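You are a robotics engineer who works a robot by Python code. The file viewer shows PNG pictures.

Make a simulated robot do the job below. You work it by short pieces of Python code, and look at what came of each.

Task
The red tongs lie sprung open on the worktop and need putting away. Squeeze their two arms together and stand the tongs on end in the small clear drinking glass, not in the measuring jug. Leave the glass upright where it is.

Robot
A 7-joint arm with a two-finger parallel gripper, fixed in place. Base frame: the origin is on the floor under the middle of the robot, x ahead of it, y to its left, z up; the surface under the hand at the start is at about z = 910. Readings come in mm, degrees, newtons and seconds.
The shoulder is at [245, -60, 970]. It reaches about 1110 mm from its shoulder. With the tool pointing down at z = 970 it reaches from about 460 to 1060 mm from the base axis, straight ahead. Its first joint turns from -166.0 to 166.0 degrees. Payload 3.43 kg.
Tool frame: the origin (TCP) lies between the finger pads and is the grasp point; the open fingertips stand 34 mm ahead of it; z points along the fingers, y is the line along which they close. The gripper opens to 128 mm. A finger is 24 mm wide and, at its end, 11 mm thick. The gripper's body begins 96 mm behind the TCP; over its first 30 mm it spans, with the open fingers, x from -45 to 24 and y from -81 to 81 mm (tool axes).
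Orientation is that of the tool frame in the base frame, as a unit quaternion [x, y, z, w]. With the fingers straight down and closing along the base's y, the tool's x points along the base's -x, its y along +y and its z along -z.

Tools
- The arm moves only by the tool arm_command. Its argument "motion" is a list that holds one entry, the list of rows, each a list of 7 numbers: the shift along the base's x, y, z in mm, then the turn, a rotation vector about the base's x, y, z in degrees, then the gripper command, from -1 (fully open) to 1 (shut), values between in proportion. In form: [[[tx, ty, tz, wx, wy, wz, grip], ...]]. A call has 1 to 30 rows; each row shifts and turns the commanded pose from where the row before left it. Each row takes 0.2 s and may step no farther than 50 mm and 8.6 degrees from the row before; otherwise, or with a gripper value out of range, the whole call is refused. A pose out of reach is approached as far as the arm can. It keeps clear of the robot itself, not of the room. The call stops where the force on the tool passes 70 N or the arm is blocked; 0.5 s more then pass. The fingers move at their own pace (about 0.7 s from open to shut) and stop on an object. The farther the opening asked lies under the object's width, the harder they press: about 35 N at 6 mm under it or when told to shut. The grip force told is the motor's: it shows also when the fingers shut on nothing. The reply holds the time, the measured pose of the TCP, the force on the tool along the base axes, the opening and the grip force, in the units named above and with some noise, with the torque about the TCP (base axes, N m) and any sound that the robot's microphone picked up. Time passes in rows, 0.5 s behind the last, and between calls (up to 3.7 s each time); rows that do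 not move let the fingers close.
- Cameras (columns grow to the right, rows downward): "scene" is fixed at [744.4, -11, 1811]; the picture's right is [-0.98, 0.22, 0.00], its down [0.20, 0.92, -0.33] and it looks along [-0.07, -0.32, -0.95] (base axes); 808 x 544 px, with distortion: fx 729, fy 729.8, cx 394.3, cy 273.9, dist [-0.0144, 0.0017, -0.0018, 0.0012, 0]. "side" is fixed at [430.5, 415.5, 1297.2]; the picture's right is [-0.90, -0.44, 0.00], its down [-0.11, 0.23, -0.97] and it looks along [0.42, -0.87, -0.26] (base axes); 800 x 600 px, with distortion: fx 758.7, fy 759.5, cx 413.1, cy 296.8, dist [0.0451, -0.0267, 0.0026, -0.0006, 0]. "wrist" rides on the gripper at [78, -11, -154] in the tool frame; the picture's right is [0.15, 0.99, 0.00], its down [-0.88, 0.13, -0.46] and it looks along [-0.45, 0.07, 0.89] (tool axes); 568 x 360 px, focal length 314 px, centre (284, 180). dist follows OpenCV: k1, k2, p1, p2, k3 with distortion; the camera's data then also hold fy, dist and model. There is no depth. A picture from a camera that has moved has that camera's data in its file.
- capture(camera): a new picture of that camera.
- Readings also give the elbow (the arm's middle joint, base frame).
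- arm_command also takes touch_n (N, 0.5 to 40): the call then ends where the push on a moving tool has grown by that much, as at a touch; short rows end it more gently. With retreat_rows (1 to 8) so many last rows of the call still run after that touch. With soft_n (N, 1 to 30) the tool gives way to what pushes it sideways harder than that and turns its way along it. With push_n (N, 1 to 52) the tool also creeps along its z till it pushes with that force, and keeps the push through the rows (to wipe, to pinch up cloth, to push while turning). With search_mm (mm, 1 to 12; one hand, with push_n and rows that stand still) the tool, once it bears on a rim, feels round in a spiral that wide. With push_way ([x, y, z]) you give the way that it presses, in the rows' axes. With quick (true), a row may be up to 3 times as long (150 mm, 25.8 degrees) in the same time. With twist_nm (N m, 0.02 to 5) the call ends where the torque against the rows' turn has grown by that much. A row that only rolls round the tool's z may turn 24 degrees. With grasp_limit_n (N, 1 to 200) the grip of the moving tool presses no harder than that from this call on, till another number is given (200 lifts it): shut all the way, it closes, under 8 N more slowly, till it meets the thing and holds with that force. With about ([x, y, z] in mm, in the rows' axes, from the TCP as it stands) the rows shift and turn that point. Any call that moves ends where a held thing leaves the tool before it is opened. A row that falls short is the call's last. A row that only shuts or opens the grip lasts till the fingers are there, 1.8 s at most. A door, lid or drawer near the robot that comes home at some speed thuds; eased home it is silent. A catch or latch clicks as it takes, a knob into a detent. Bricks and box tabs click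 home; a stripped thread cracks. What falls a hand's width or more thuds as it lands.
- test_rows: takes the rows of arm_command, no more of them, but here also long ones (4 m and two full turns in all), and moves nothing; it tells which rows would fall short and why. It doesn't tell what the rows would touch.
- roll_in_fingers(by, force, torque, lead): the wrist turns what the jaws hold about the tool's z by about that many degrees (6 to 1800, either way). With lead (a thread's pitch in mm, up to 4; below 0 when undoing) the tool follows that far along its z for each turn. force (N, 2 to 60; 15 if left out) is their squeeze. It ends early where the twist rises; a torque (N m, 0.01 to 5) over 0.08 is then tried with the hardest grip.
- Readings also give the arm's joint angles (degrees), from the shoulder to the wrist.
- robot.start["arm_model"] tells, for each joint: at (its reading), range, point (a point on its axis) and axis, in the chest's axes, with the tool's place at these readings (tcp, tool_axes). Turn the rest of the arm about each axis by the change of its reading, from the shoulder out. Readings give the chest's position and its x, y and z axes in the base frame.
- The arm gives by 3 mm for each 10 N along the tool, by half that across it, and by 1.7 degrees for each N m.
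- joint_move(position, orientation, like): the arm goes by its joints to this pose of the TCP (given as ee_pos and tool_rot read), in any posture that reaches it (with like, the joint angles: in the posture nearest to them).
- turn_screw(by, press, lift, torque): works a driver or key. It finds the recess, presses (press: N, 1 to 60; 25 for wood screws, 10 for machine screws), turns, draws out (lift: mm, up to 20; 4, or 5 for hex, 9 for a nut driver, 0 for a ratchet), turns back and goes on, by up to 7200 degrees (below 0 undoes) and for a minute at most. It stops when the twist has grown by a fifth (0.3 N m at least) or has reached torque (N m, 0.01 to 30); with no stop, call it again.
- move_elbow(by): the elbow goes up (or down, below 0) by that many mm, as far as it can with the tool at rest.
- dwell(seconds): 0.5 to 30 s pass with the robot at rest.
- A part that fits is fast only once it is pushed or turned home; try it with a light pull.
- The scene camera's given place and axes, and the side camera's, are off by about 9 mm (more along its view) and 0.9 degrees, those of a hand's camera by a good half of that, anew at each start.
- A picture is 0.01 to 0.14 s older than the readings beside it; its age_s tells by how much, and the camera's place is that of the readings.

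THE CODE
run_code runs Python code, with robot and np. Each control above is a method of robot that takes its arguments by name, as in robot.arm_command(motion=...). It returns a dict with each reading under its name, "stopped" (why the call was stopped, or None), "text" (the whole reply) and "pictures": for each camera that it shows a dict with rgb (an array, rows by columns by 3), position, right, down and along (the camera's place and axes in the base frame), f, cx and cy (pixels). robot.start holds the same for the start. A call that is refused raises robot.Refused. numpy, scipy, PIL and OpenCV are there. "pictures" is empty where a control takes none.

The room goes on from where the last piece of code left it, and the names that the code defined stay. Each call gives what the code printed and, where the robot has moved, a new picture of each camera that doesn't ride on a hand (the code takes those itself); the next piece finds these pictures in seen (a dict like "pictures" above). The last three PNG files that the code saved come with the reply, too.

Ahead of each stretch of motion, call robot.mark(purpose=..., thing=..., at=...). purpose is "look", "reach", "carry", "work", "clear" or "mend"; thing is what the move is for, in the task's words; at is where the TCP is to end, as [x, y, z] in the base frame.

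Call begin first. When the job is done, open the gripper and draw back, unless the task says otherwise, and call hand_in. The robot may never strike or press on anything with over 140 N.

Request:
begin()

```text
The code runs in /workdir/runs/start0.
clock: 0.0
ee_pos: [607.0, -277.9, 1308.9]
tool_rot: [0.001, 1.0, 0.0, -0.001]
ft_force: [-0.3, 0.3, 0.0]
wrist_torque: [-0.04, -0.03, 0.0]
finger_gap: 128.0
grip_force: 0.1
joint angles: [18.4, -2.3, -13.5, 77.9, -0.8, 103.7, -31.1]
elbow: [263.2, -77.7, 1428.5]
chest position: [259.4, 1.1, 966.2]
chest axes: [[0.9999, -0.0003, -0.0137], [0.0003, 1.0, 0.0], [0.0137, 0.0, 0.9999]]
at 0 s; pictures: scene, side
```

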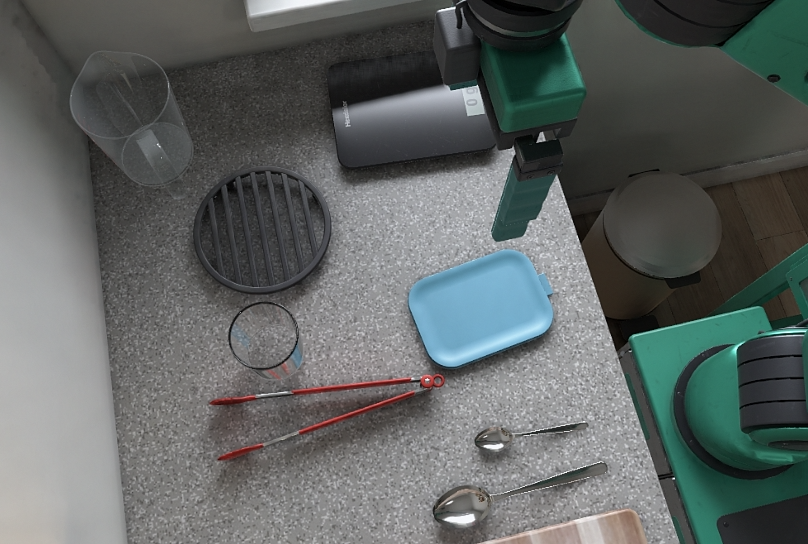

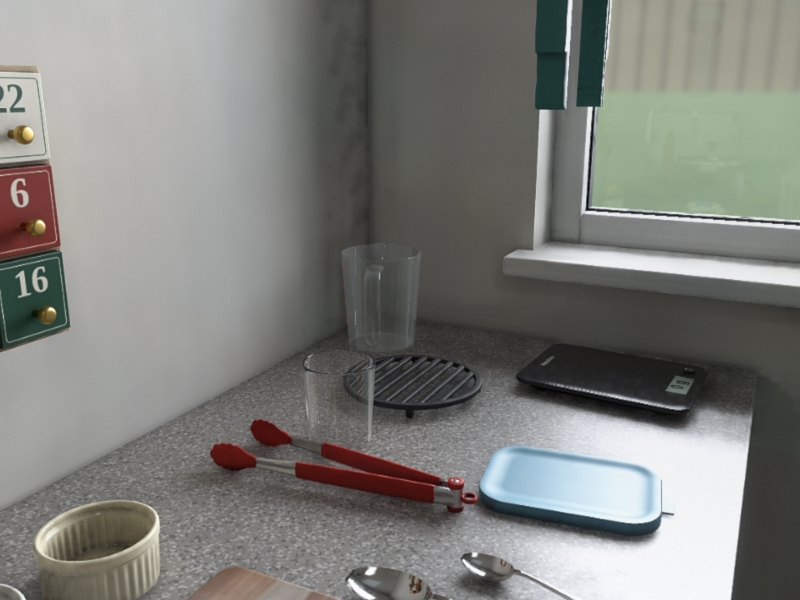

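```python
import cv2, numpy as np
from PIL import Image
print(robot.start.keys())
print(robot.start['arm_model'])
P=robot.start['pictures']
for k,v in P.items():
    print(k,{a:b for a,b in v.items() if a!='rgb'})
w=robot.capture(camera='wrist')
print(w['text'])
W0=w['pictures']['wrist']
print({a:b for a,b in W0.items() if a!='rgb'})
Image.fromarray(W0['rgb']).resize((1136,720),Image.LANCZOS).save('w0.png')
def crop(p,box,s,name):
    im=Image.fromarray(p['rgb']).crop(box)
    im=im.resize((im.width*s,im.height*s),Image.BICUBIC); im.save(name)
crop(P['scene'],(190,280,470,480),5,'sc.png')
crop(P['side'],(190,330,500,530),4,'sd.png')
```

```text
dict_keys(['stopped', 'text', 'clock', 'ee_pos', 'tool_rot', 'ft_force', 'wrist_torque', 'finger_gap', 'grip_force', 'joint angles', 'elbow', 'chest position', 'chest axes', 'pictures', 'arm_model'])
{'at': [18.41, -2.33, -13.54, 77.89, -0.83, 103.73, -31.12], 'range': [[-164.0, 164.0], [-84.0, 118.0], [-147.0, 147.0], [2.0, 147.0], [-84.0, 84.0], [-115.0, 115.0], [-172.0, 172.0]], 'point': [[-11.2, -60.0, -146.5], [-13.3, -60.0, 3.5], [-20.4, -58.2, 140.0], [-2.0, -76.0, 460.7], [248.4, -234.5, 583.2], [319.5, -277.8, 605.6], [321.4, -277.8, 535.6]], 'axis': [[0.0137, 0.0, -0.9999], [0.3157, 0.9488, 0.0043], [-0.0522, 0.0129, 0.9986], [0.5288, 0.8486, 0.0167], [0.2287, -0.1235, -0.9656], [0.5168, 0.856, 0.0129], [0.0264, -0.0008, -0.9996]], 'slides': [False, False, False, False, False, False, False], 'tcp': [326.2, -278.0, 354.6], 'tool_axes': [[-0.9997, 0.0003, -0.0264], [0.0003, 1.0, -0.0008], [0.0264, -0.0008, -0.9996]]}
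scene {'position': array([ 744.4,  -11. , 1811. ]), 'right': array([-0.9766,  0.2151,  0.    ]), 'down': array([ 0.2034,  0.9232, -0.326 ]), 'along': array([-0.0701, -0.3183, -0.9454]), 'f': 729.0, 'cx': 394.3, 'cy': 273.9, 'fy': 729.8, 'dist': array([-0.0144,  0.0017, -0.0018,  0.0012,  0.    ]), 'model': 'radial', 'age_s': 0.084}
wrist {'position': array([ 528.9, -290.3, 1462.3]), 'right': array([-1.457e-01,  9.893e-01,  2.000e-04]), 'down': array([0.8812, 0.1296, 0.4545]), 'along': array([ 0.4497,  0.0663, -0.8907]), 'f': 313.7, 'cx': 284.0, 'cy': 180.0, 'age_s': 0.066}
side {'position': array([ 430.5,  415.5, 1297.2]), 'right': array([-0.8985, -0.439 ,  0.    ]), 'down': array([-0.1133,  0.2318, -0.9661]), 'along': array([ 0.4242, -0.868 , -0.258 ]), 'f': 758.7, 'cx': 413.1, 'cy': 296.8, 'fy': 759.5, 'dist': array([ 0.0451, -0.0267,  0.0026, -0.0006,  0.    ]), 'model': 'radial', 'age_s': 0.092}
taken
{'position': array([ 528.9, -290.3, 1462.3]), 'right': array([-1.457e-01,  9.893e-01,  2.000e-04]), 'down': array([0.8812, 0.1296, 0.4545]), 'along': array([ 0.4497,  0.0663, -0.8907]), 'f': 313.7, 'cx': 284.0, 'cy': 180.0, 'age_s': 0.066}
at 0 s; pictures: w0.png, sc.png, sd.png
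```

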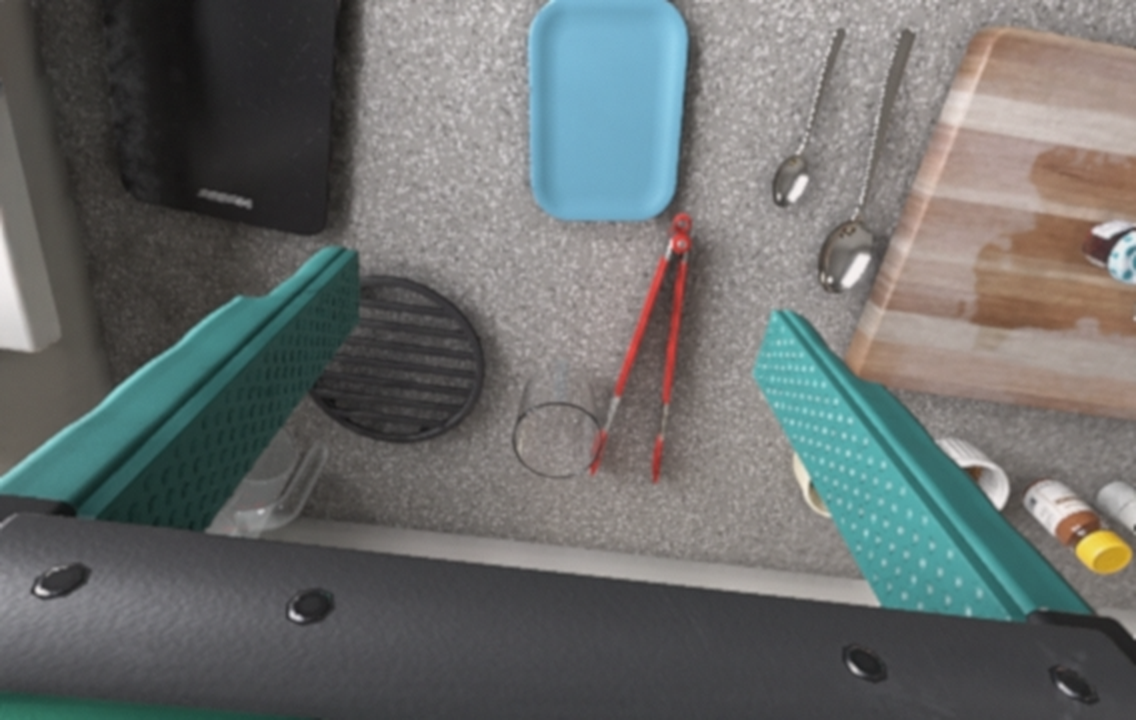

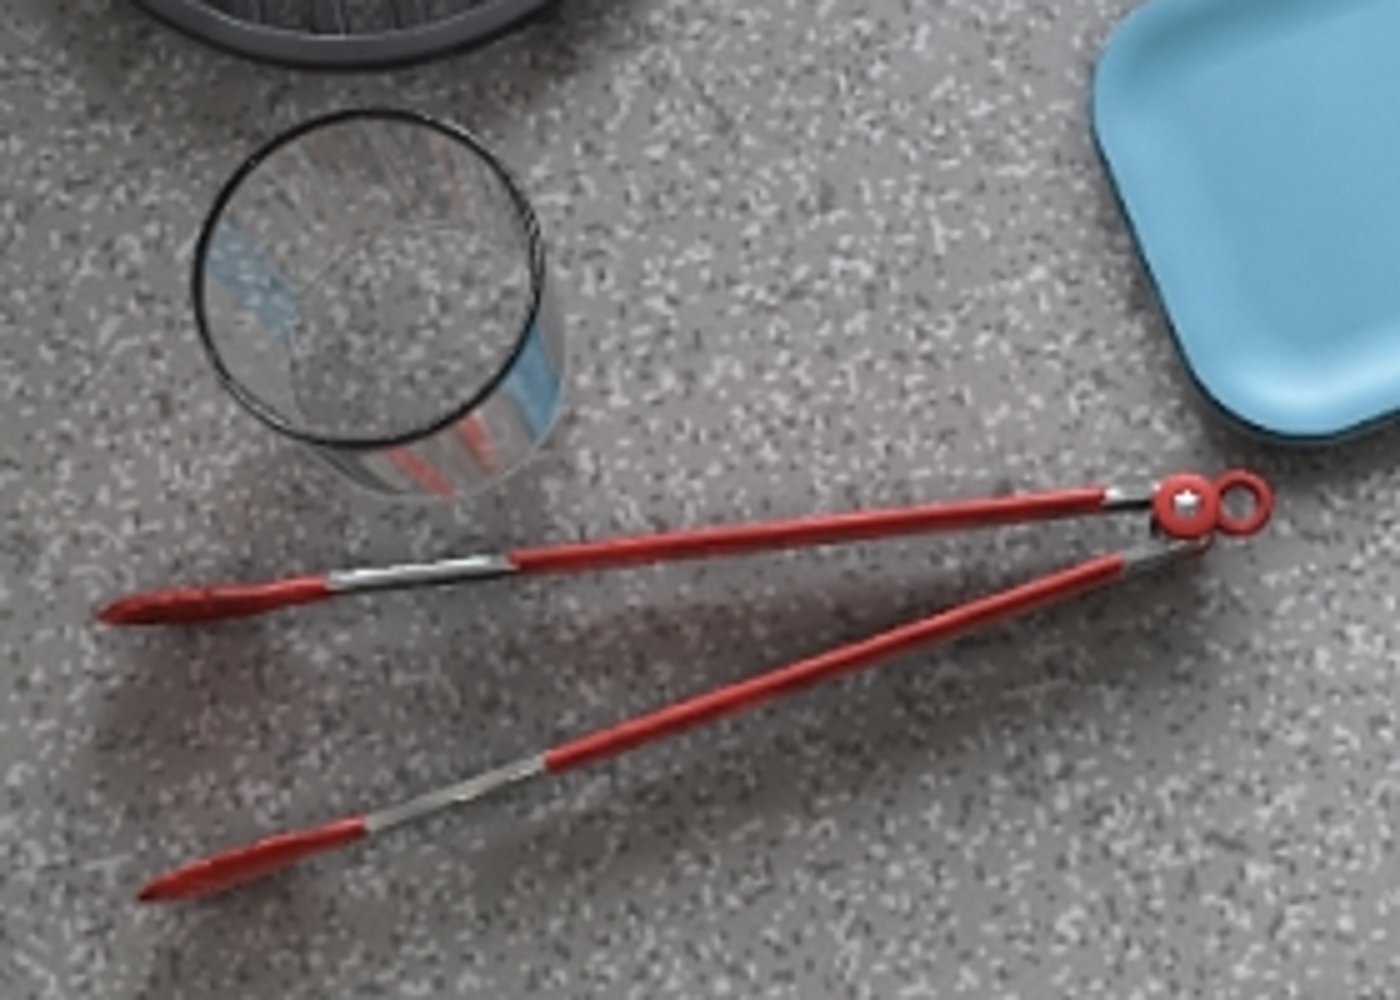

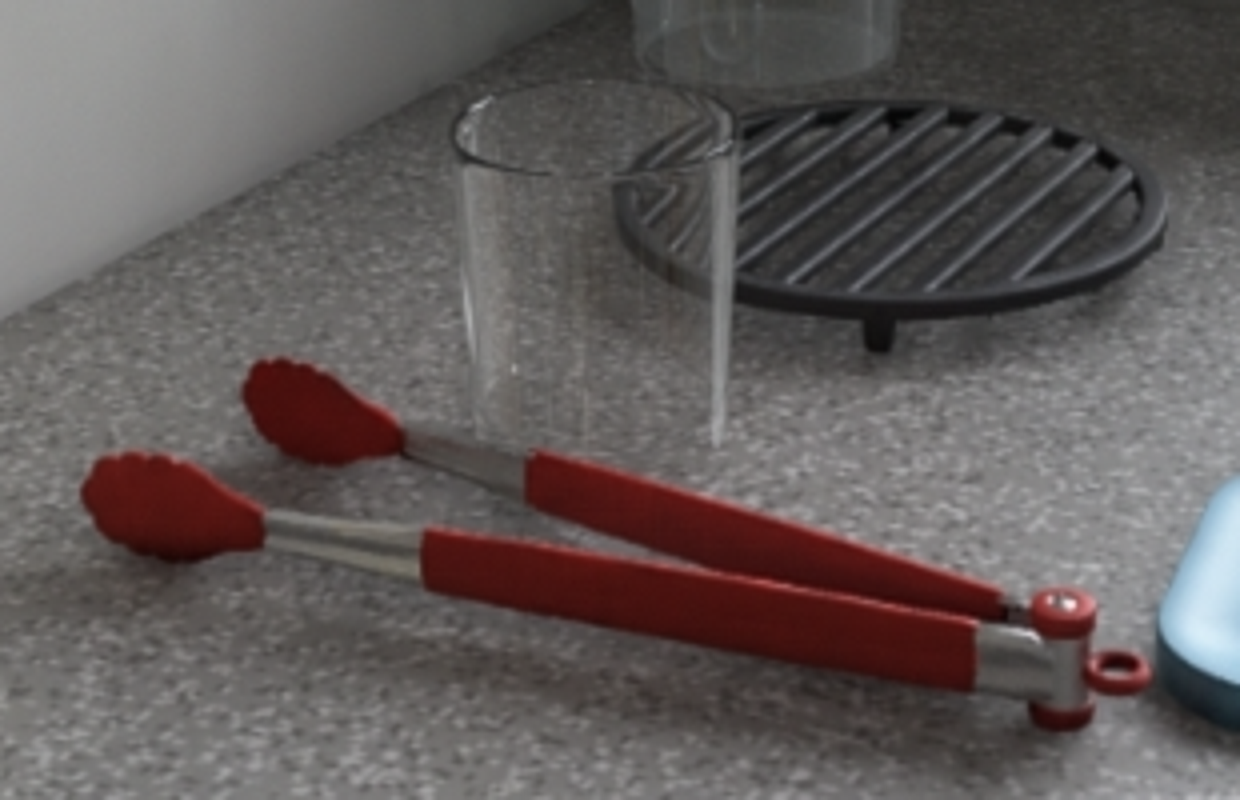

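```python
from scipy.spatial.transform import Rotation as Rot
from scipy.optimize import least_squares
def KD(p):
    K=np.array([[p['f'],0,p['cx']],[0,p.get('fy',p['f']),p['cy']],[0,0,1.]])
    return K,np.array(p.get('dist',np.zeros(5)),float)
def RM(p): return np.array([p['right'],p['down'],p['along']],float).T
def ray(p,uv):
    K,D=KD(p)
    n=cv2.undistortPoints(np.array([[uv]],float),K,D)[0,0]
    d=RM(p)@np.array([n[0],n[1],1]); return np.array(p['position'],float),d/np.linalg.norm(d)
def proj(p,X):
    K,D=KD(p); X=np.atleast_2d(np.array(X,float))
    c=(X-p['position'])@RM(p)
    return cv2.projectPoints(c,np.zeros(3),np.zeros(3),K,D)[0][:,0]
def onz(p,uv,z):
    o,d=ray(p,uv); return o+d*(z-o[2])/d[2]
def tri(obs):
    A=np.zeros((3,3));b=np.zeros(3)
    rs=[ray(p,uv) for p,uv in obs]
    for o,d in rs:
        M=np.eye(3)-np.outer(d,d);A+=M;b+=M@o
    X=np.linalg.solve(A,b)
    return X.round(1),[round(float(np.linalg.norm(np.cross(X-o,d))),1) for o,d in rs]
SC=P['scene'];SD=P['side']
sc=lambda x,y:(190+(x+.5)/5-.5,280+(y+.5)/5-.5)
sd=lambda x,y:(190+(x+.5)/4-.5,330+(y+.5)/4-.5)
ww=lambda x,y:((x+.5)/2-.5,(y+.5)/2-.5)
F={'hingetop':(sc(1186,502),sd(1063,602),ww(681,243)),
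'ring':(sc(1243,502),sd(1118,670),ww(682,222)),
'tipA':(sc(98,617),sd(243,392),ww(594,474)),
'tipB':(sc(138,897),sd(82,492),ww(656,481)),
'neckA':(sc(329,588),sd(403,440),ww(604,432)),
'neckB':(sc(366,826),sd(264,529),ww(661,437)),
'gripA':(sc(511,565),sd(530,477),ww(617,398)),
'gripB':(sc(548,763),sd(424,558),ww(666,404)),
'rimc':(sc(369,278),sd(594,128),ww(557,440)),
}
for k,(a,b,c) in F.items():
    print(k,tri([(SC,a),(SD,b)]),tri([(SC,a),(SD,b),(W0,c)]),tri([(W0,c),(SD,b)]), onz(SC,a,925).round(1),onz(W0,c,925).round(1))
crop(W0,(240,90,380,260),7,'w0.png')
crop(P['scene'],(420,100,600,270),5,'sc.png')
crop(P['side'],(500,0,650,130),6,'sd.png')
```

```text
hingetop (array([ 671.1, -161.3,  958.8]), [1.3, 1.3]) (array([ 670. , -168.9,  950.5]), [6.9, 5.1, 7.9]) (array([ 669.6, -173.9,  951. ]), [5.2, 5.2]) [ 669.4 -166.6  925. ] [ 671.3 -169.5  925. ]
ring (array([ 656.9, -160.5,  945.8]), [1.0, 1.0]) (array([ 655.7, -168.8,  936.9]), [7.2, 5.4, 8.2]) (array([ 655.6, -174.1,  937.2]), [5.4, 5.4]) [ 655.8 -163.6  925. ] [ 653.  -172.8  925. ]
tipA (array([ 927.7, -192.9,  945.7]), [2.4, 2.4]) (array([ 929.2, -199.9,  936.5]), [7.0, 5.7, 8.3]) (array([ 927.7, -203.8,  937.5]), [6.0, 6.0]) [ 934.  -195.7  925. ] [ 929.8 -203.9  925. ]
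tipB (array([ 927.2, -126.8,  946. ]), [2.8, 2.8]) (array([ 929. , -133.4,  936.3]), [7.5, 5.9, 8.6]) (array([ 927.5, -137.8,  937.1]), [6.1, 6.1]) [ 933.8 -127.8  925. ] [ 929.3 -137.   925. ]
neckA (array([ 872.7, -188.4,  944.7]), [2.8, 2.8]) (array([ 875. , -197. ,  935.1]), [8.4, 5.2, 8.1]) (array([ 874.8, -202.6,  935.5]), [4.9, 4.9]) [ 878.  -190.7  925. ] [ 876.  -202.5  925. ]
neckB (array([ 873.3, -131.2,  945.6]), [2.3, 2.3]) (array([ 874.8, -138.9,  935.1]), [7.8, 6.3, 9.2]) (array([ 874.1, -143.9,  935.7]), [6.5, 6.5]) [ 878.3 -132.7  925. ] [ 873.5 -143.7  925. ]
gripA (array([ 829.8, -184.1,  945.2]), [2.2, 2.2]) (array([ 831.7, -192.1,  936.7]), [7.6, 4.3, 7.1]) (array([ 832.1, -197.4,  936.8]), [3.9, 3.9]) [ 833.7 -186.8  925. ] [ 834.5 -196.6  925. ]
gripB (array([ 829.4, -136.4,  945.2]), [2.2, 2.2]) (array([ 831.4, -143.6,  936.8]), [7.3, 4.3, 6.9]) (array([ 831.8, -148.7,  936.7]), [3.8, 3.8]) [ 833.2 -138.   925. ] [ 834.2 -147.1  925. ]
rimc (array([ 842.4, -239.3, 1019.7]), [2.1, 2.1]) (array([ 843.1, -248.5, 1010.3]), [7.7, 6.6, 9.4]) (array([ 842.1, -253.3, 1011.4]), [6.8, 6.8]) [ 856.1 -265.3  925. ] [ 892.7 -248.6  925. ]
at 0 s; pictures: w0.png, sc.png, sd.png
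```

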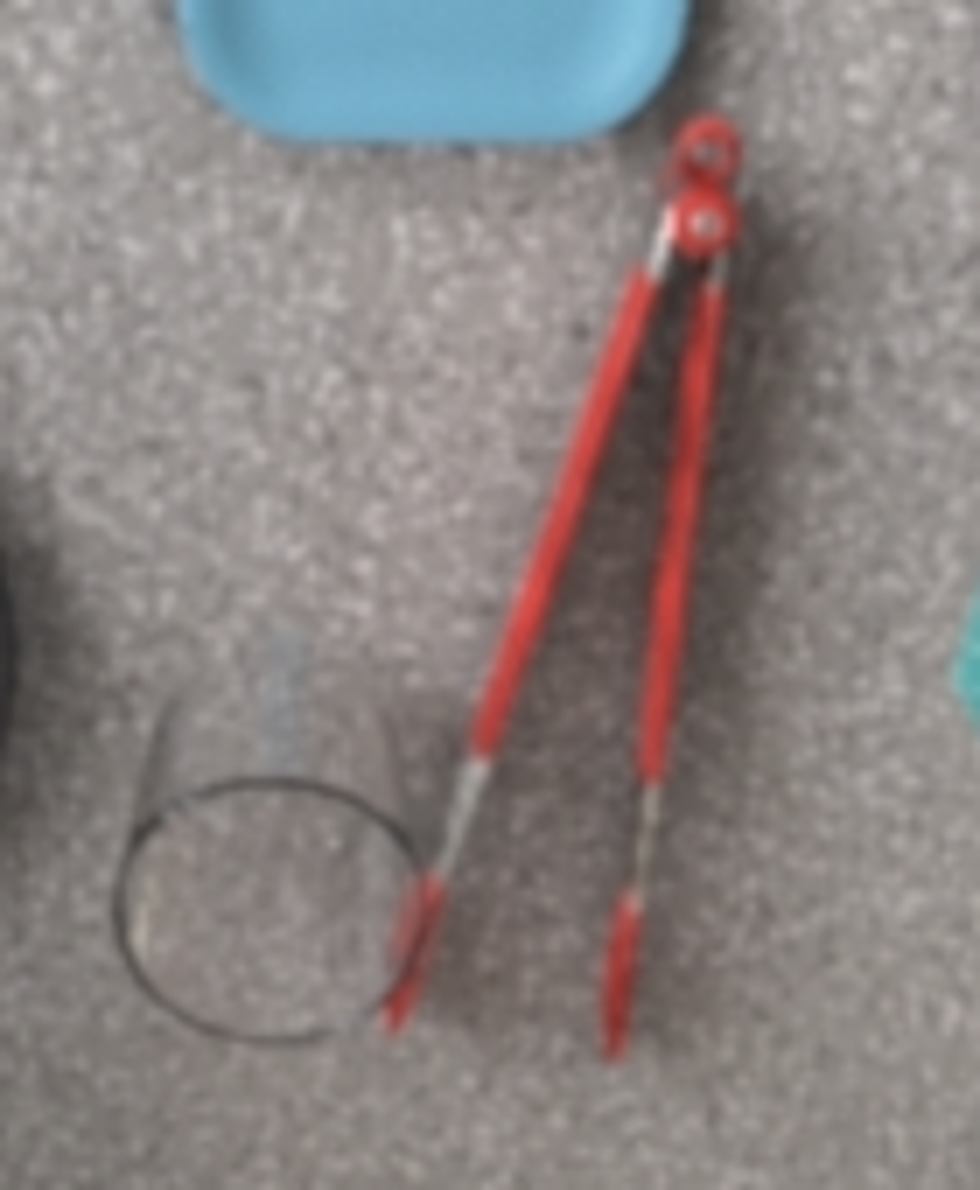

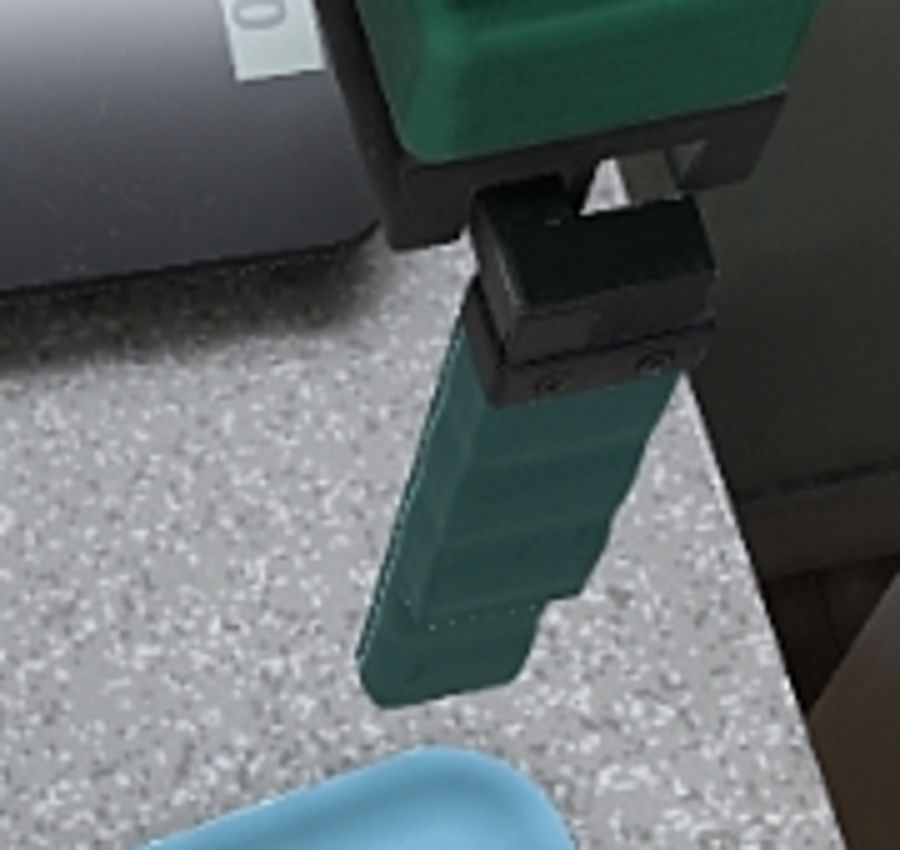

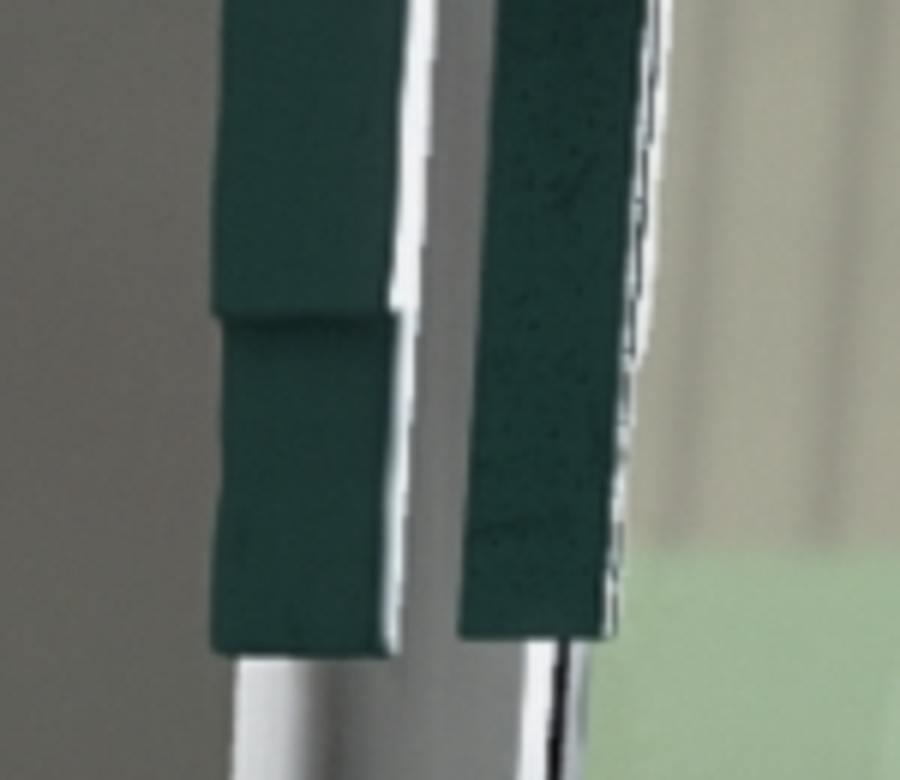

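```python
S=robot.start
R0=Rot.from_quat(S['tool_rot']);p0=np.array(S['ee_pos'])
for y in (75,64,-64,-75):
    for x in (-12,12):
        X=p0+R0.apply([x,y,34])
        a=proj(SC,X)[0];b=proj(SD,X)[0];c=proj(W0,X)[0]
        print(x,y,((a-[420,100]+.5)*5).round(),((b-[500,0]+.5)*6).round(),((c+.5)*2).round())
print('wall',onz(SC,(127,540),910),onz(SC,(93,180),910),onz(SD,(0,510),910),onz(SD,(330,335),910))
AM=S['arm_model'];CP=np.array(S['chest position']);CA=np.array(S['chest axes']).T
def fk(q):
    T=np.eye(4);pts=[]
    for i in range(7):
        a=np.array(AM['axis'][i]);a/=np.linalg.norm(a);p=np.array(AM['point'][i])
        pts.append(CP+CA@(T[:3,:3]@p+T[:3,3]))
        R=Rot.from_rotvec(a*np.radians(q[i]-AM['at'][i])).as_matrix()
        Ti=np.eye(4);Ti[:3,:3]=R;Ti[:3,3]=p-R@p;T=T@Ti
    return CP+CA@(T[:3,:3]@AM['tcp']+T[:3,3]),Rot.from_matrix(CA@T[:3,:3]@np.array(AM['tool_axes']).T),pts
print(fk(AM['at'])[0],fk(AM['at'])[1].as_quat())
lo,hi=np.array(AM['range']).T
def ik(p,R,q0):
    def f(q):
        a,b,_=fk(q);return np.r_[a-p,(b*R.inv()).as_rotvec()*400,(q-q0)*0.02]
    r=least_squares(f,np.clip(q0,lo+1,hi-1),bounds=(lo,hi));return r.x,np.linalg.norm(r.fun[:6])
Rdown=Rot.from_quat([0,1,0,0])
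Ry=lambda a:Rot.from_euler('y',a,degrees=True);Rz=lambda a:Rot.from_euler('z',a,degrees=True)
for th in (20,35,45):
    Rg=Ry(-th)*Rdown
    qg,e=ik(np.array([765,-170,945.]),Rg,np.array(AM['at']));print('th',th,qg.round(),round(e,1),Rg.apply([0,0,1]).round(2))
    for ps in (60,80,100,120,150,-90,-120):
        Re=Rz(ps)*Ry(90)*Rg
        q,e=ik(np.array([843,-250,1095.]),Re,qg);q2,e2=ik(np.array([843,-250,1220.]),Re,q)
        print('   ',ps,Re.apply([0,0,1]).round(2),q.round(),round(e,1),q2.round(),round(e2,1))
```

```text
-12 75 [387. 695.] [229. 735.] [785. 377.]
12 75 [533. 665.] [403. 737.] [807. 313.]
-12 64 [369. 632.] [253. 732.] [753. 373.]
12 64 [515. 603.] [424. 734.] [774. 308.]
-12 -64 [176. -47.] [485. 707.] [371. 322.]
12 -64 [313. -73.] [634. 708.] [372. 251.]
-12 -75 [ 161. -101.] [501. 705.] [337. 317.]
12 -75 [ 297. -127.] [649. 706.] [336. 246.]
wall [1053.29969214  -60.58343522  910.        ] [1052.43113366 -535.9676644   910.        ] [1076.53856631   -4.48105794  910.        ] [1083.37912303 -605.64815907  910.        ]
[ 590.342   -276.99786 1316.2956 ] [ 2.97223684e-04  9.99979706e-01 -4.02973454e-04  6.35119102e-03]
th 20 [ 11.   9.  -5. 122.  -7.  30. -11.] 0.0 [ 0.34  0.   -0.94]
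    60 [-0.47 -0.81 -0.34] [-33.  68. -94.  68. -42.  87. -61.] 0.0 [-28.  59. -93.  53. -40.  98. -69.] 0.0
    80 [-0.16 -0.93 -0.34] [ -48.   67.  -92.   89.   -2.   61. -102.] 0.0 [ -45.   62. -100.   78.   -4.   69. -110.] 0.0
    100 [ 0.16 -0.93 -0.34] [ -44.   36.  -48.  101.   52.   29. -132.] 0.0 [ -47.   32.  -56.   89.   56.   37. -149.] 0.0
    120 [ 0.47 -0.81 -0.34] [ -22.   18.  -14.  115.   58.    4. -139.] 0.0 [ -23.   12.  -15.  102.   61.   13. -156.] 0.0
    150 [ 0.81 -0.47 -0.34] [   3.    5.   -3.  128.   24.  -19. -162.] 0.0 [   3.   -3.   -3.  117.   23.   -2. -171.] 0.0
    -90 [-0.    0.94 -0.34] [ 53.  56.  60.  53.  69. 115.  17.] 0.0 [ 54.  54.  74.  43.  49. 115.  50.] 0.0
    -120 [ 0.47  0.81 -0.34] [ 85.  61.  83.  92. -14.  55. 113.] 0.0 [ 84.  57.  93.  81. -12.  64. 122.] 0.0
th 35 [ 13.   6.  -7. 132. -12.   9. -14.] 0.0 [ 0.57  0.   -0.82]
    60 [-0.41 -0.71 -0.57] [-30.  56. -81.  66. -43.  89. -55.] 0.0 [-23.  48. -74.  49. -36. 105. -65.] 0.0
    80 [-0.14 -0.81 -0.57] [-45.  57. -90.  85. -16.  65. -94.] 0.0 [-41.  51. -93.  71. -18.  77. -99.] 0.0
    100 [ 0.14 -0.81 -0.57] [ -48.   35.  -64.   98.   29.   43. -129.] 0.0 [ -50.   34.  -73.   85.   30.   55. -141.] 0.0
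    120 [ 0.41 -0.71 -0.57] [ -18.   15.  -14.  108.   48.   19. -148.] 0.0 [ -20.   11.  -16.   93.   55.   30. -164.] 0.0
    150 [ 0.71 -0.41 -0.57] [   4.    3.   -4.  120.   17.    4. -168.] 0.0 [  75.   -4.   63.  106.   14.   22. -172.] 0.1
    -90 [-0.    0.82 -0.57] [ 49.  49.  52.  54.  65. 110.  19.] 0.0 [ 51.  47.  61.  42.  38. 115.  55.] 0.0
    -120 [ 0.41  0.71 -0.57] [ 82.  51.  81.  89.  -5.  61. 109.] 0.0 [ 80.  48.  88.  75.  -2.  73. 116.] 0.0
th 45 [ 14.   6.  -8. 138. -16.  -6. -17.] 0.0 [ 0.71  0.   -0.71]
    60 [-0.35 -0.61 -0.71] [-26.  48. -72.  66. -42.  89. -54.] 0.0 [-18.  42. -61.  48. -32. 107. -64.] 0.0
    80 [-0.12 -0.7  -0.71] [-41.  50. -86.  83. -25.  68. -87.] 0.0 [-36.  43. -84.  66. -25.  83. -91.] 0.0
    100 [ 0.12 -0.7  -0.71] [ -49.   40.  -80.   95.   -1.   51. -117.] 0.0 [ -48.   36.  -85.   81.   -3.   65. -123.] 0.0
    120 [ 0.35 -0.61 -0.71] [ -18.   14.  -19.  103.   40.   31. -151.] 0.0 [ -21.   13.  -22.   87.   49.   44. -166.] 0.0
    150 [ 0.61 -0.35 -0.71] [   4.    5.   -7.  113.   14.   19. -170.] 0.0 [ -60.    4.  -75.   99.    9.   36. -172.] 0.1
    -90 [-0.    0.71 -0.71] [54. 46. 60. 60. 50. 98. 38.] 0.0 [ 46.  43.  50.  42.  33. 115.  55.] 0.0
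    -120 [ 0.35  0.61 -0.71] [ 79.  45.  77.  86.   2.  65. 105.] 0.0 [ 75.  41.  82.  71.   4.  79. 111.] 0.0
at 0 s; pictures: none, as the robot has not moved
```

```python
def corr(p,c):
    q=dict(p);M=RM(p);U,_,Vt=np.linalg.svd(M);M=U@Vt
    M2=M@Rot.from_rotvec(np.radians(c[3:])).as_matrix()
    q['position']=np.array(p['position'])+M@c[:3];q['right'],q['down'],q['along']=M2.T;return q
CI={'scene':0,'side':1,'wrist':2}
w7=lambda x,y:(240+(x+.5)/7-.5,90+(y+.5)/7-.5)
WF={'hingetop':w7(705,222),'ring':w7(707,153),'tipA':w7(390,1033),'tipB':w7(612,1060),'neckA':w7(433,878),'neckB':w7(630,897),'gripA':w7(481,760),'gripB':w7(652,783),'rimc':w7(274,911)}
OBS=[]
for k,(a,b,c) in F.items():
    OBS+= [(k,'scene',SC,a,.7),(k,'side',SD,b,.7),(k,'wrist',W0,WF[k],.7)]
KN=[]
uc=lambda x,y,x0,y0,s:(x0+(x+.5)/s-.5,y0+(y+.5)/s-.5)
T0=lambda v:p0+R0.apply(v)
KN+=[(T0([0,75,34]),'scene',SC,uc(449,696,420,100,5),1.),
     (T0([0,75,34]),'side',SD,uc(299,656,500,0,6),1.),
     (T0([0,-64,34]),'side',SD,uc(531,638,500,0,6),1.),
     (T0([12,64,34]),'wrist',W0,ww(774,310),2.),(T0([12,-64,34]),'wrist',W0,ww(359,251),2.)]
def BA(OBS,KN,extra=None):
    names=sorted(set(o[0] for o in OBS))
    X0=np.concatenate([tri([(o[2],o[3]) for o in OBS if o[0]==n])[0] for n in names])
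    sg=np.r_[5,5,8,.55,.55,.55,5,5,8,.55,.55,.55,3,3,4,.3,.3,.3]
    def f(x):
        C=x[:18].reshape(3,6);X=dict(zip(names,x[18:].reshape(-1,3)));r=[x[:18]/sg];cache={}
        def cp(c,p):
            if id(p) not in cache: cache[id(p)]=corr(p,C[CI[c]])
            return cache[id(p)]
        for n,c,p,uv,s in OBS: r.append((proj(cp(c,p),X[n])[0]-uv)/s)
        for Xk,c,p,uv,s in KN: r.append((proj(cp(c,p),Xk)[0]-uv)/s)
        if extra: r.append(extra(X))
        return np.concatenate(r)
    r=least_squares(f,np.r_[np.zeros(18),X0])
    cov=np.linalg.inv(r.jac.T@r.jac);sdv=np.sqrt(np.diag(cov))[18:].reshape(-1,3)
    return r.x[:18].reshape(3,6),dict(zip(names,r.x[18:].reshape(-1,3))),dict(zip(names,sdv)),r
C,X,SG,r=BA(OBS,KN)
np.set_printoptions(suppress=True,precision=2,linewidth=150)
print(C,r.cost,r.fun[-10:])
for n in X: print(n,X[n],SG[n])
SCc=corr(SC,C[0]);SDc=corr(SD,C[1])
zr=X['rimc'][2]
print('rim dia',np.linalg.norm(onz(SCc,sc(192,278),zr)-onz(SCc,sc(546,278),zr)))
for n,uv in (('hb',sd(1062,718)),):
    o,d=ray(SDc,uv);t=(X['hingetop'][1]-o[1])/d[1];print(o+t*d)
for uv in (sd(150,452),sd(165,561)):
    o,d=ray(SDc,uv);t=(X['tipB'][1]-o[1])/d[1];print('paddle',o+t*d)
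for uv in (sd(700,571),sd(700,645)):
    o,d=ray(SDc,uv);t=(X['gripB'][1]-10-o[1])/d[1];print('arm',o+t*d)
crop(SD,(285,335,395,465),8,'sd.png')
```

```text
[[ 2.62  0.22  6.05  0.4  -0.04  0.45]
 [-1.04  4.93 -6.01 -0.66  0.34 -0.24]
 [ 1.43 -0.67  3.67 -0.03  0.13  0.04]] 12.374155862404434 [ 0.26  0.15 -0.92  0.39  0.72 -0.43 -0.68 -0.37  0.56 -0.1 ]
gripA [ 830.9  -194.63  923.33] [2.47 1.95 3.64]
gripB [ 830.79 -145.7   923.64] [2.47 2.   3.62]
hingetop [ 668.36 -170.36  938.7 ] [1.6  1.7  3.22]
neckA [ 874.84 -199.85  921.77] [2.78 2.05 3.76]
neckB [ 875.59 -141.26  922.57] [2.78 2.11 3.74]
rimc [ 842.81 -250.79  999.42] [2.38 1.78 3.01]
ring [ 654.13 -170.08  924.97] [1.62 1.74 3.35]
tipA [ 931.05 -204.35  922.49] [3.21 2.18 3.91]
tipB [ 930.71 -136.47  923.36] [3.19 2.24 3.87]
rim dia 80.93375018063011
[ 668.18 -170.36  908.65]
paddle [ 907.23 -136.47  939.65]
paddle [ 904.48 -136.47  909.6 ]
arm [ 757.27 -155.7   932.39]
arm [ 757.5  -155.7   912.51]
at 0 s; pictures: sd.png
```

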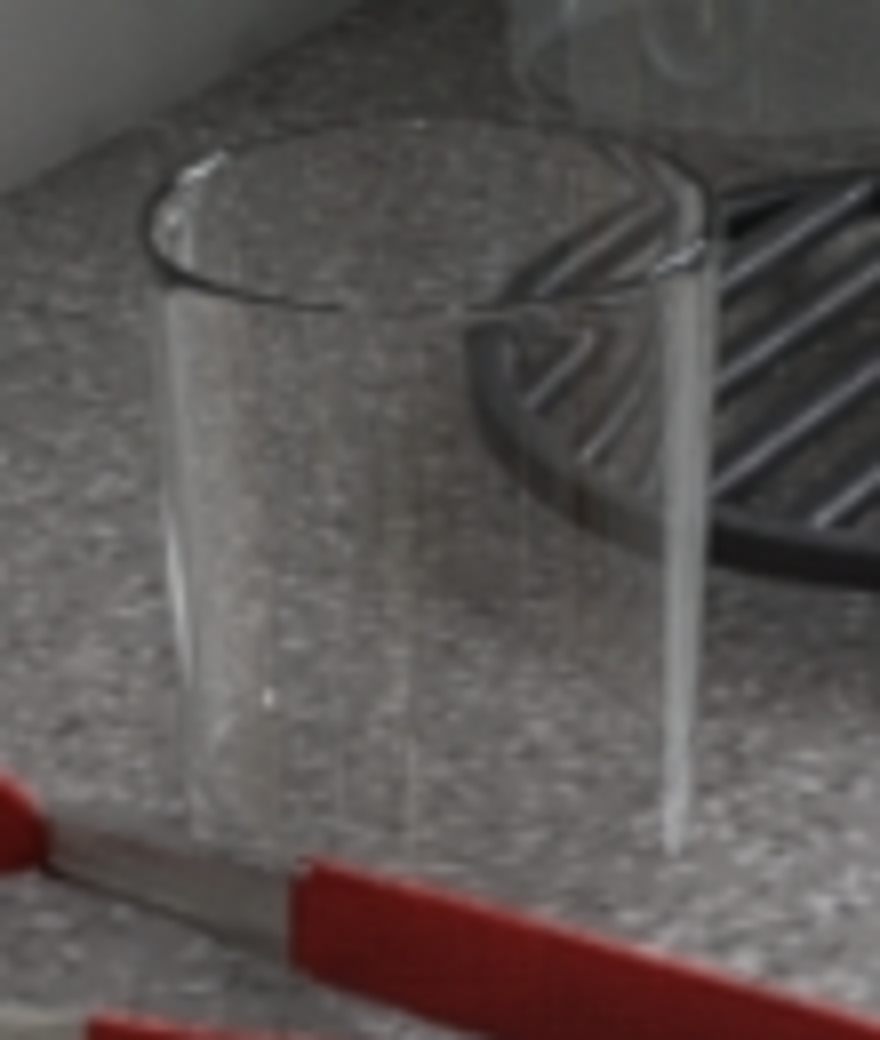

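```python
last=S
def pose(): return np.array(last['ee_pos'],float),Rot.from_quat(last['tool_rot'])
g=lambda gap:1-2*gap/128.
def torows(ps,Rs,gs):
    return [[*map(float,ps[i+1]-ps[i]),*map(float,(Rs[i+1]*Rs[i].inv()).as_rotvec(degrees=True)),float(gs[i])] for i in range(len(ps)-1)]
ease=lambda t:0.5-0.5*np.cos(np.pi*np.clip(t,0,1))
def line(p1,R1,n,gr,start=None):
    p,R=start or pose();s=ease(np.arange(n+1)/n);w=(R1*R.inv()).as_rotvec()
    return torows([p+(np.array(p1)-p)*u for u in s],[Rot.from_rotvec(w*u)*R for u in s],np.broadcast_to(gr,n))
def go(rows,**k):
    global last
    last=robot.arm_command(motion=[rows],**k);print(last['text']);return last
Rg=Ry(-25)*Rdown
pg=np.array([753,-170.3,949.]);pre=pg+[-20,0,65]
rows=line(pre,Rg,12,g(72))
print(robot.test_rows(motion=[rows])['text'])
robot.mark(purpose='reach',thing='red tongs',at=pg.tolist())
go(rows)
L1=last
W1=robot.capture(camera='wrist')['pictures']['wrist']
crop(W1,(0,0,568,360),3,'w1.png')
```

```text
every row is in reach
clock: 4.2
ee_pos: [732.8, -169.9, 1015.3]
tool_rot: [-0.002, 0.976, 0.001, 0.218]
ft_force: [0.6, 0.1, 0.3]
wrist_torque: [-0.02, -0.02, 0.01]
finger_gap: 72.5
grip_force: 0.0
joint angles: [-33.5, -5.1, -48.6, 125.1, -3.8, 33.2, -13.1]
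elbow: [250.2, -93.3, 1427.6]
joints allow a turn about the tool's z of: [180.0, -160.0]
chest position: [259.4, 1.1, 966.2]
chest axes: [[0.9999, -0.0003, -0.0137], [0.0003, 1.0, 0.0], [0.0137, 0.0, 0.9999]]
at 4 s; pictures: scene, side, w1.png
```

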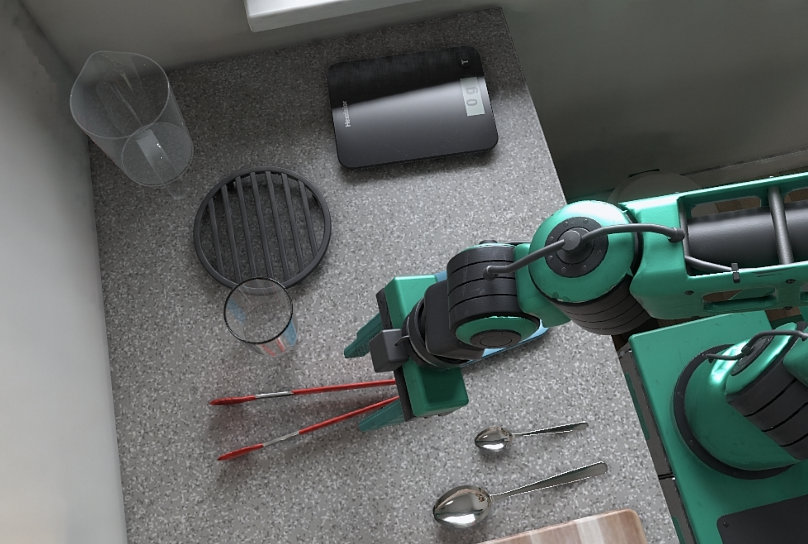

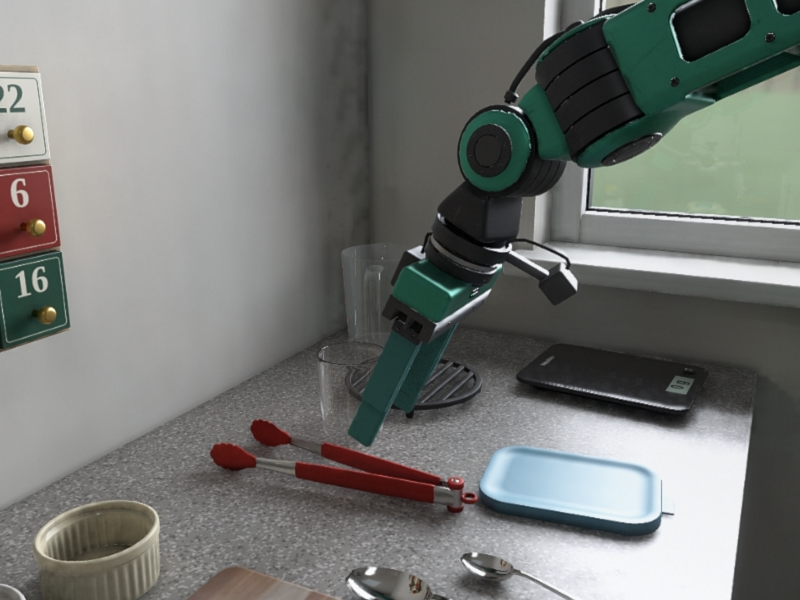

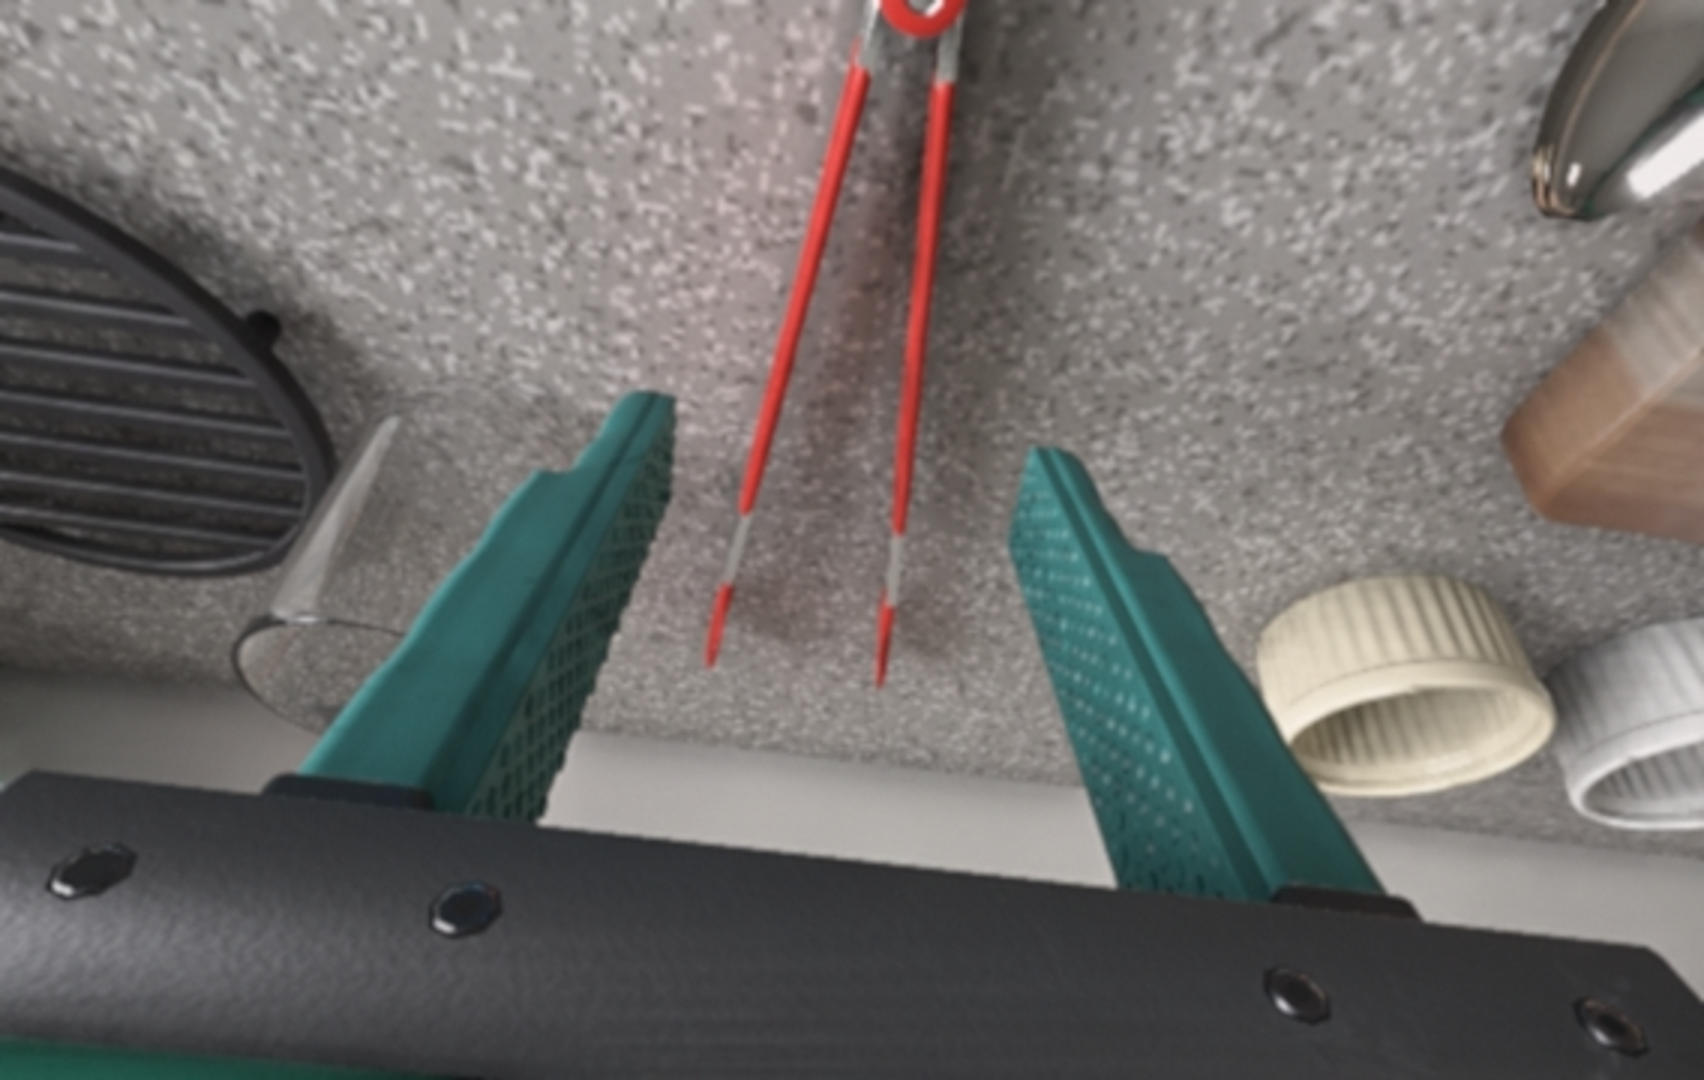

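```python
print(L1['pictures'].keys(), L1['stopped'])
SC1=seen['scene'];SD1=seen['side']
SC2=robot.capture(camera='scene')['pictures']['scene'];SD2=robot.capture(camera='side')['pictures']['side']
crop(SC2,(190,260,470,480),5,'sc.png')
crop(SD2,(290,320,450,470),7,'sd.png')
d=np.abs(SC2['rgb'].astype(int)-SC['rgb']).sum(2);d2=np.abs(SC2['rgb'].astype(int)-SC1['rgb']).sum(2)
Image.fromarray(np.clip(np.vstack([d,d2])*2,0,255).astype('uint8')).save('diff.png')
```

```text
dict_keys([]) None
at 4 s; pictures: sc.png, sd.png, diff.png
```

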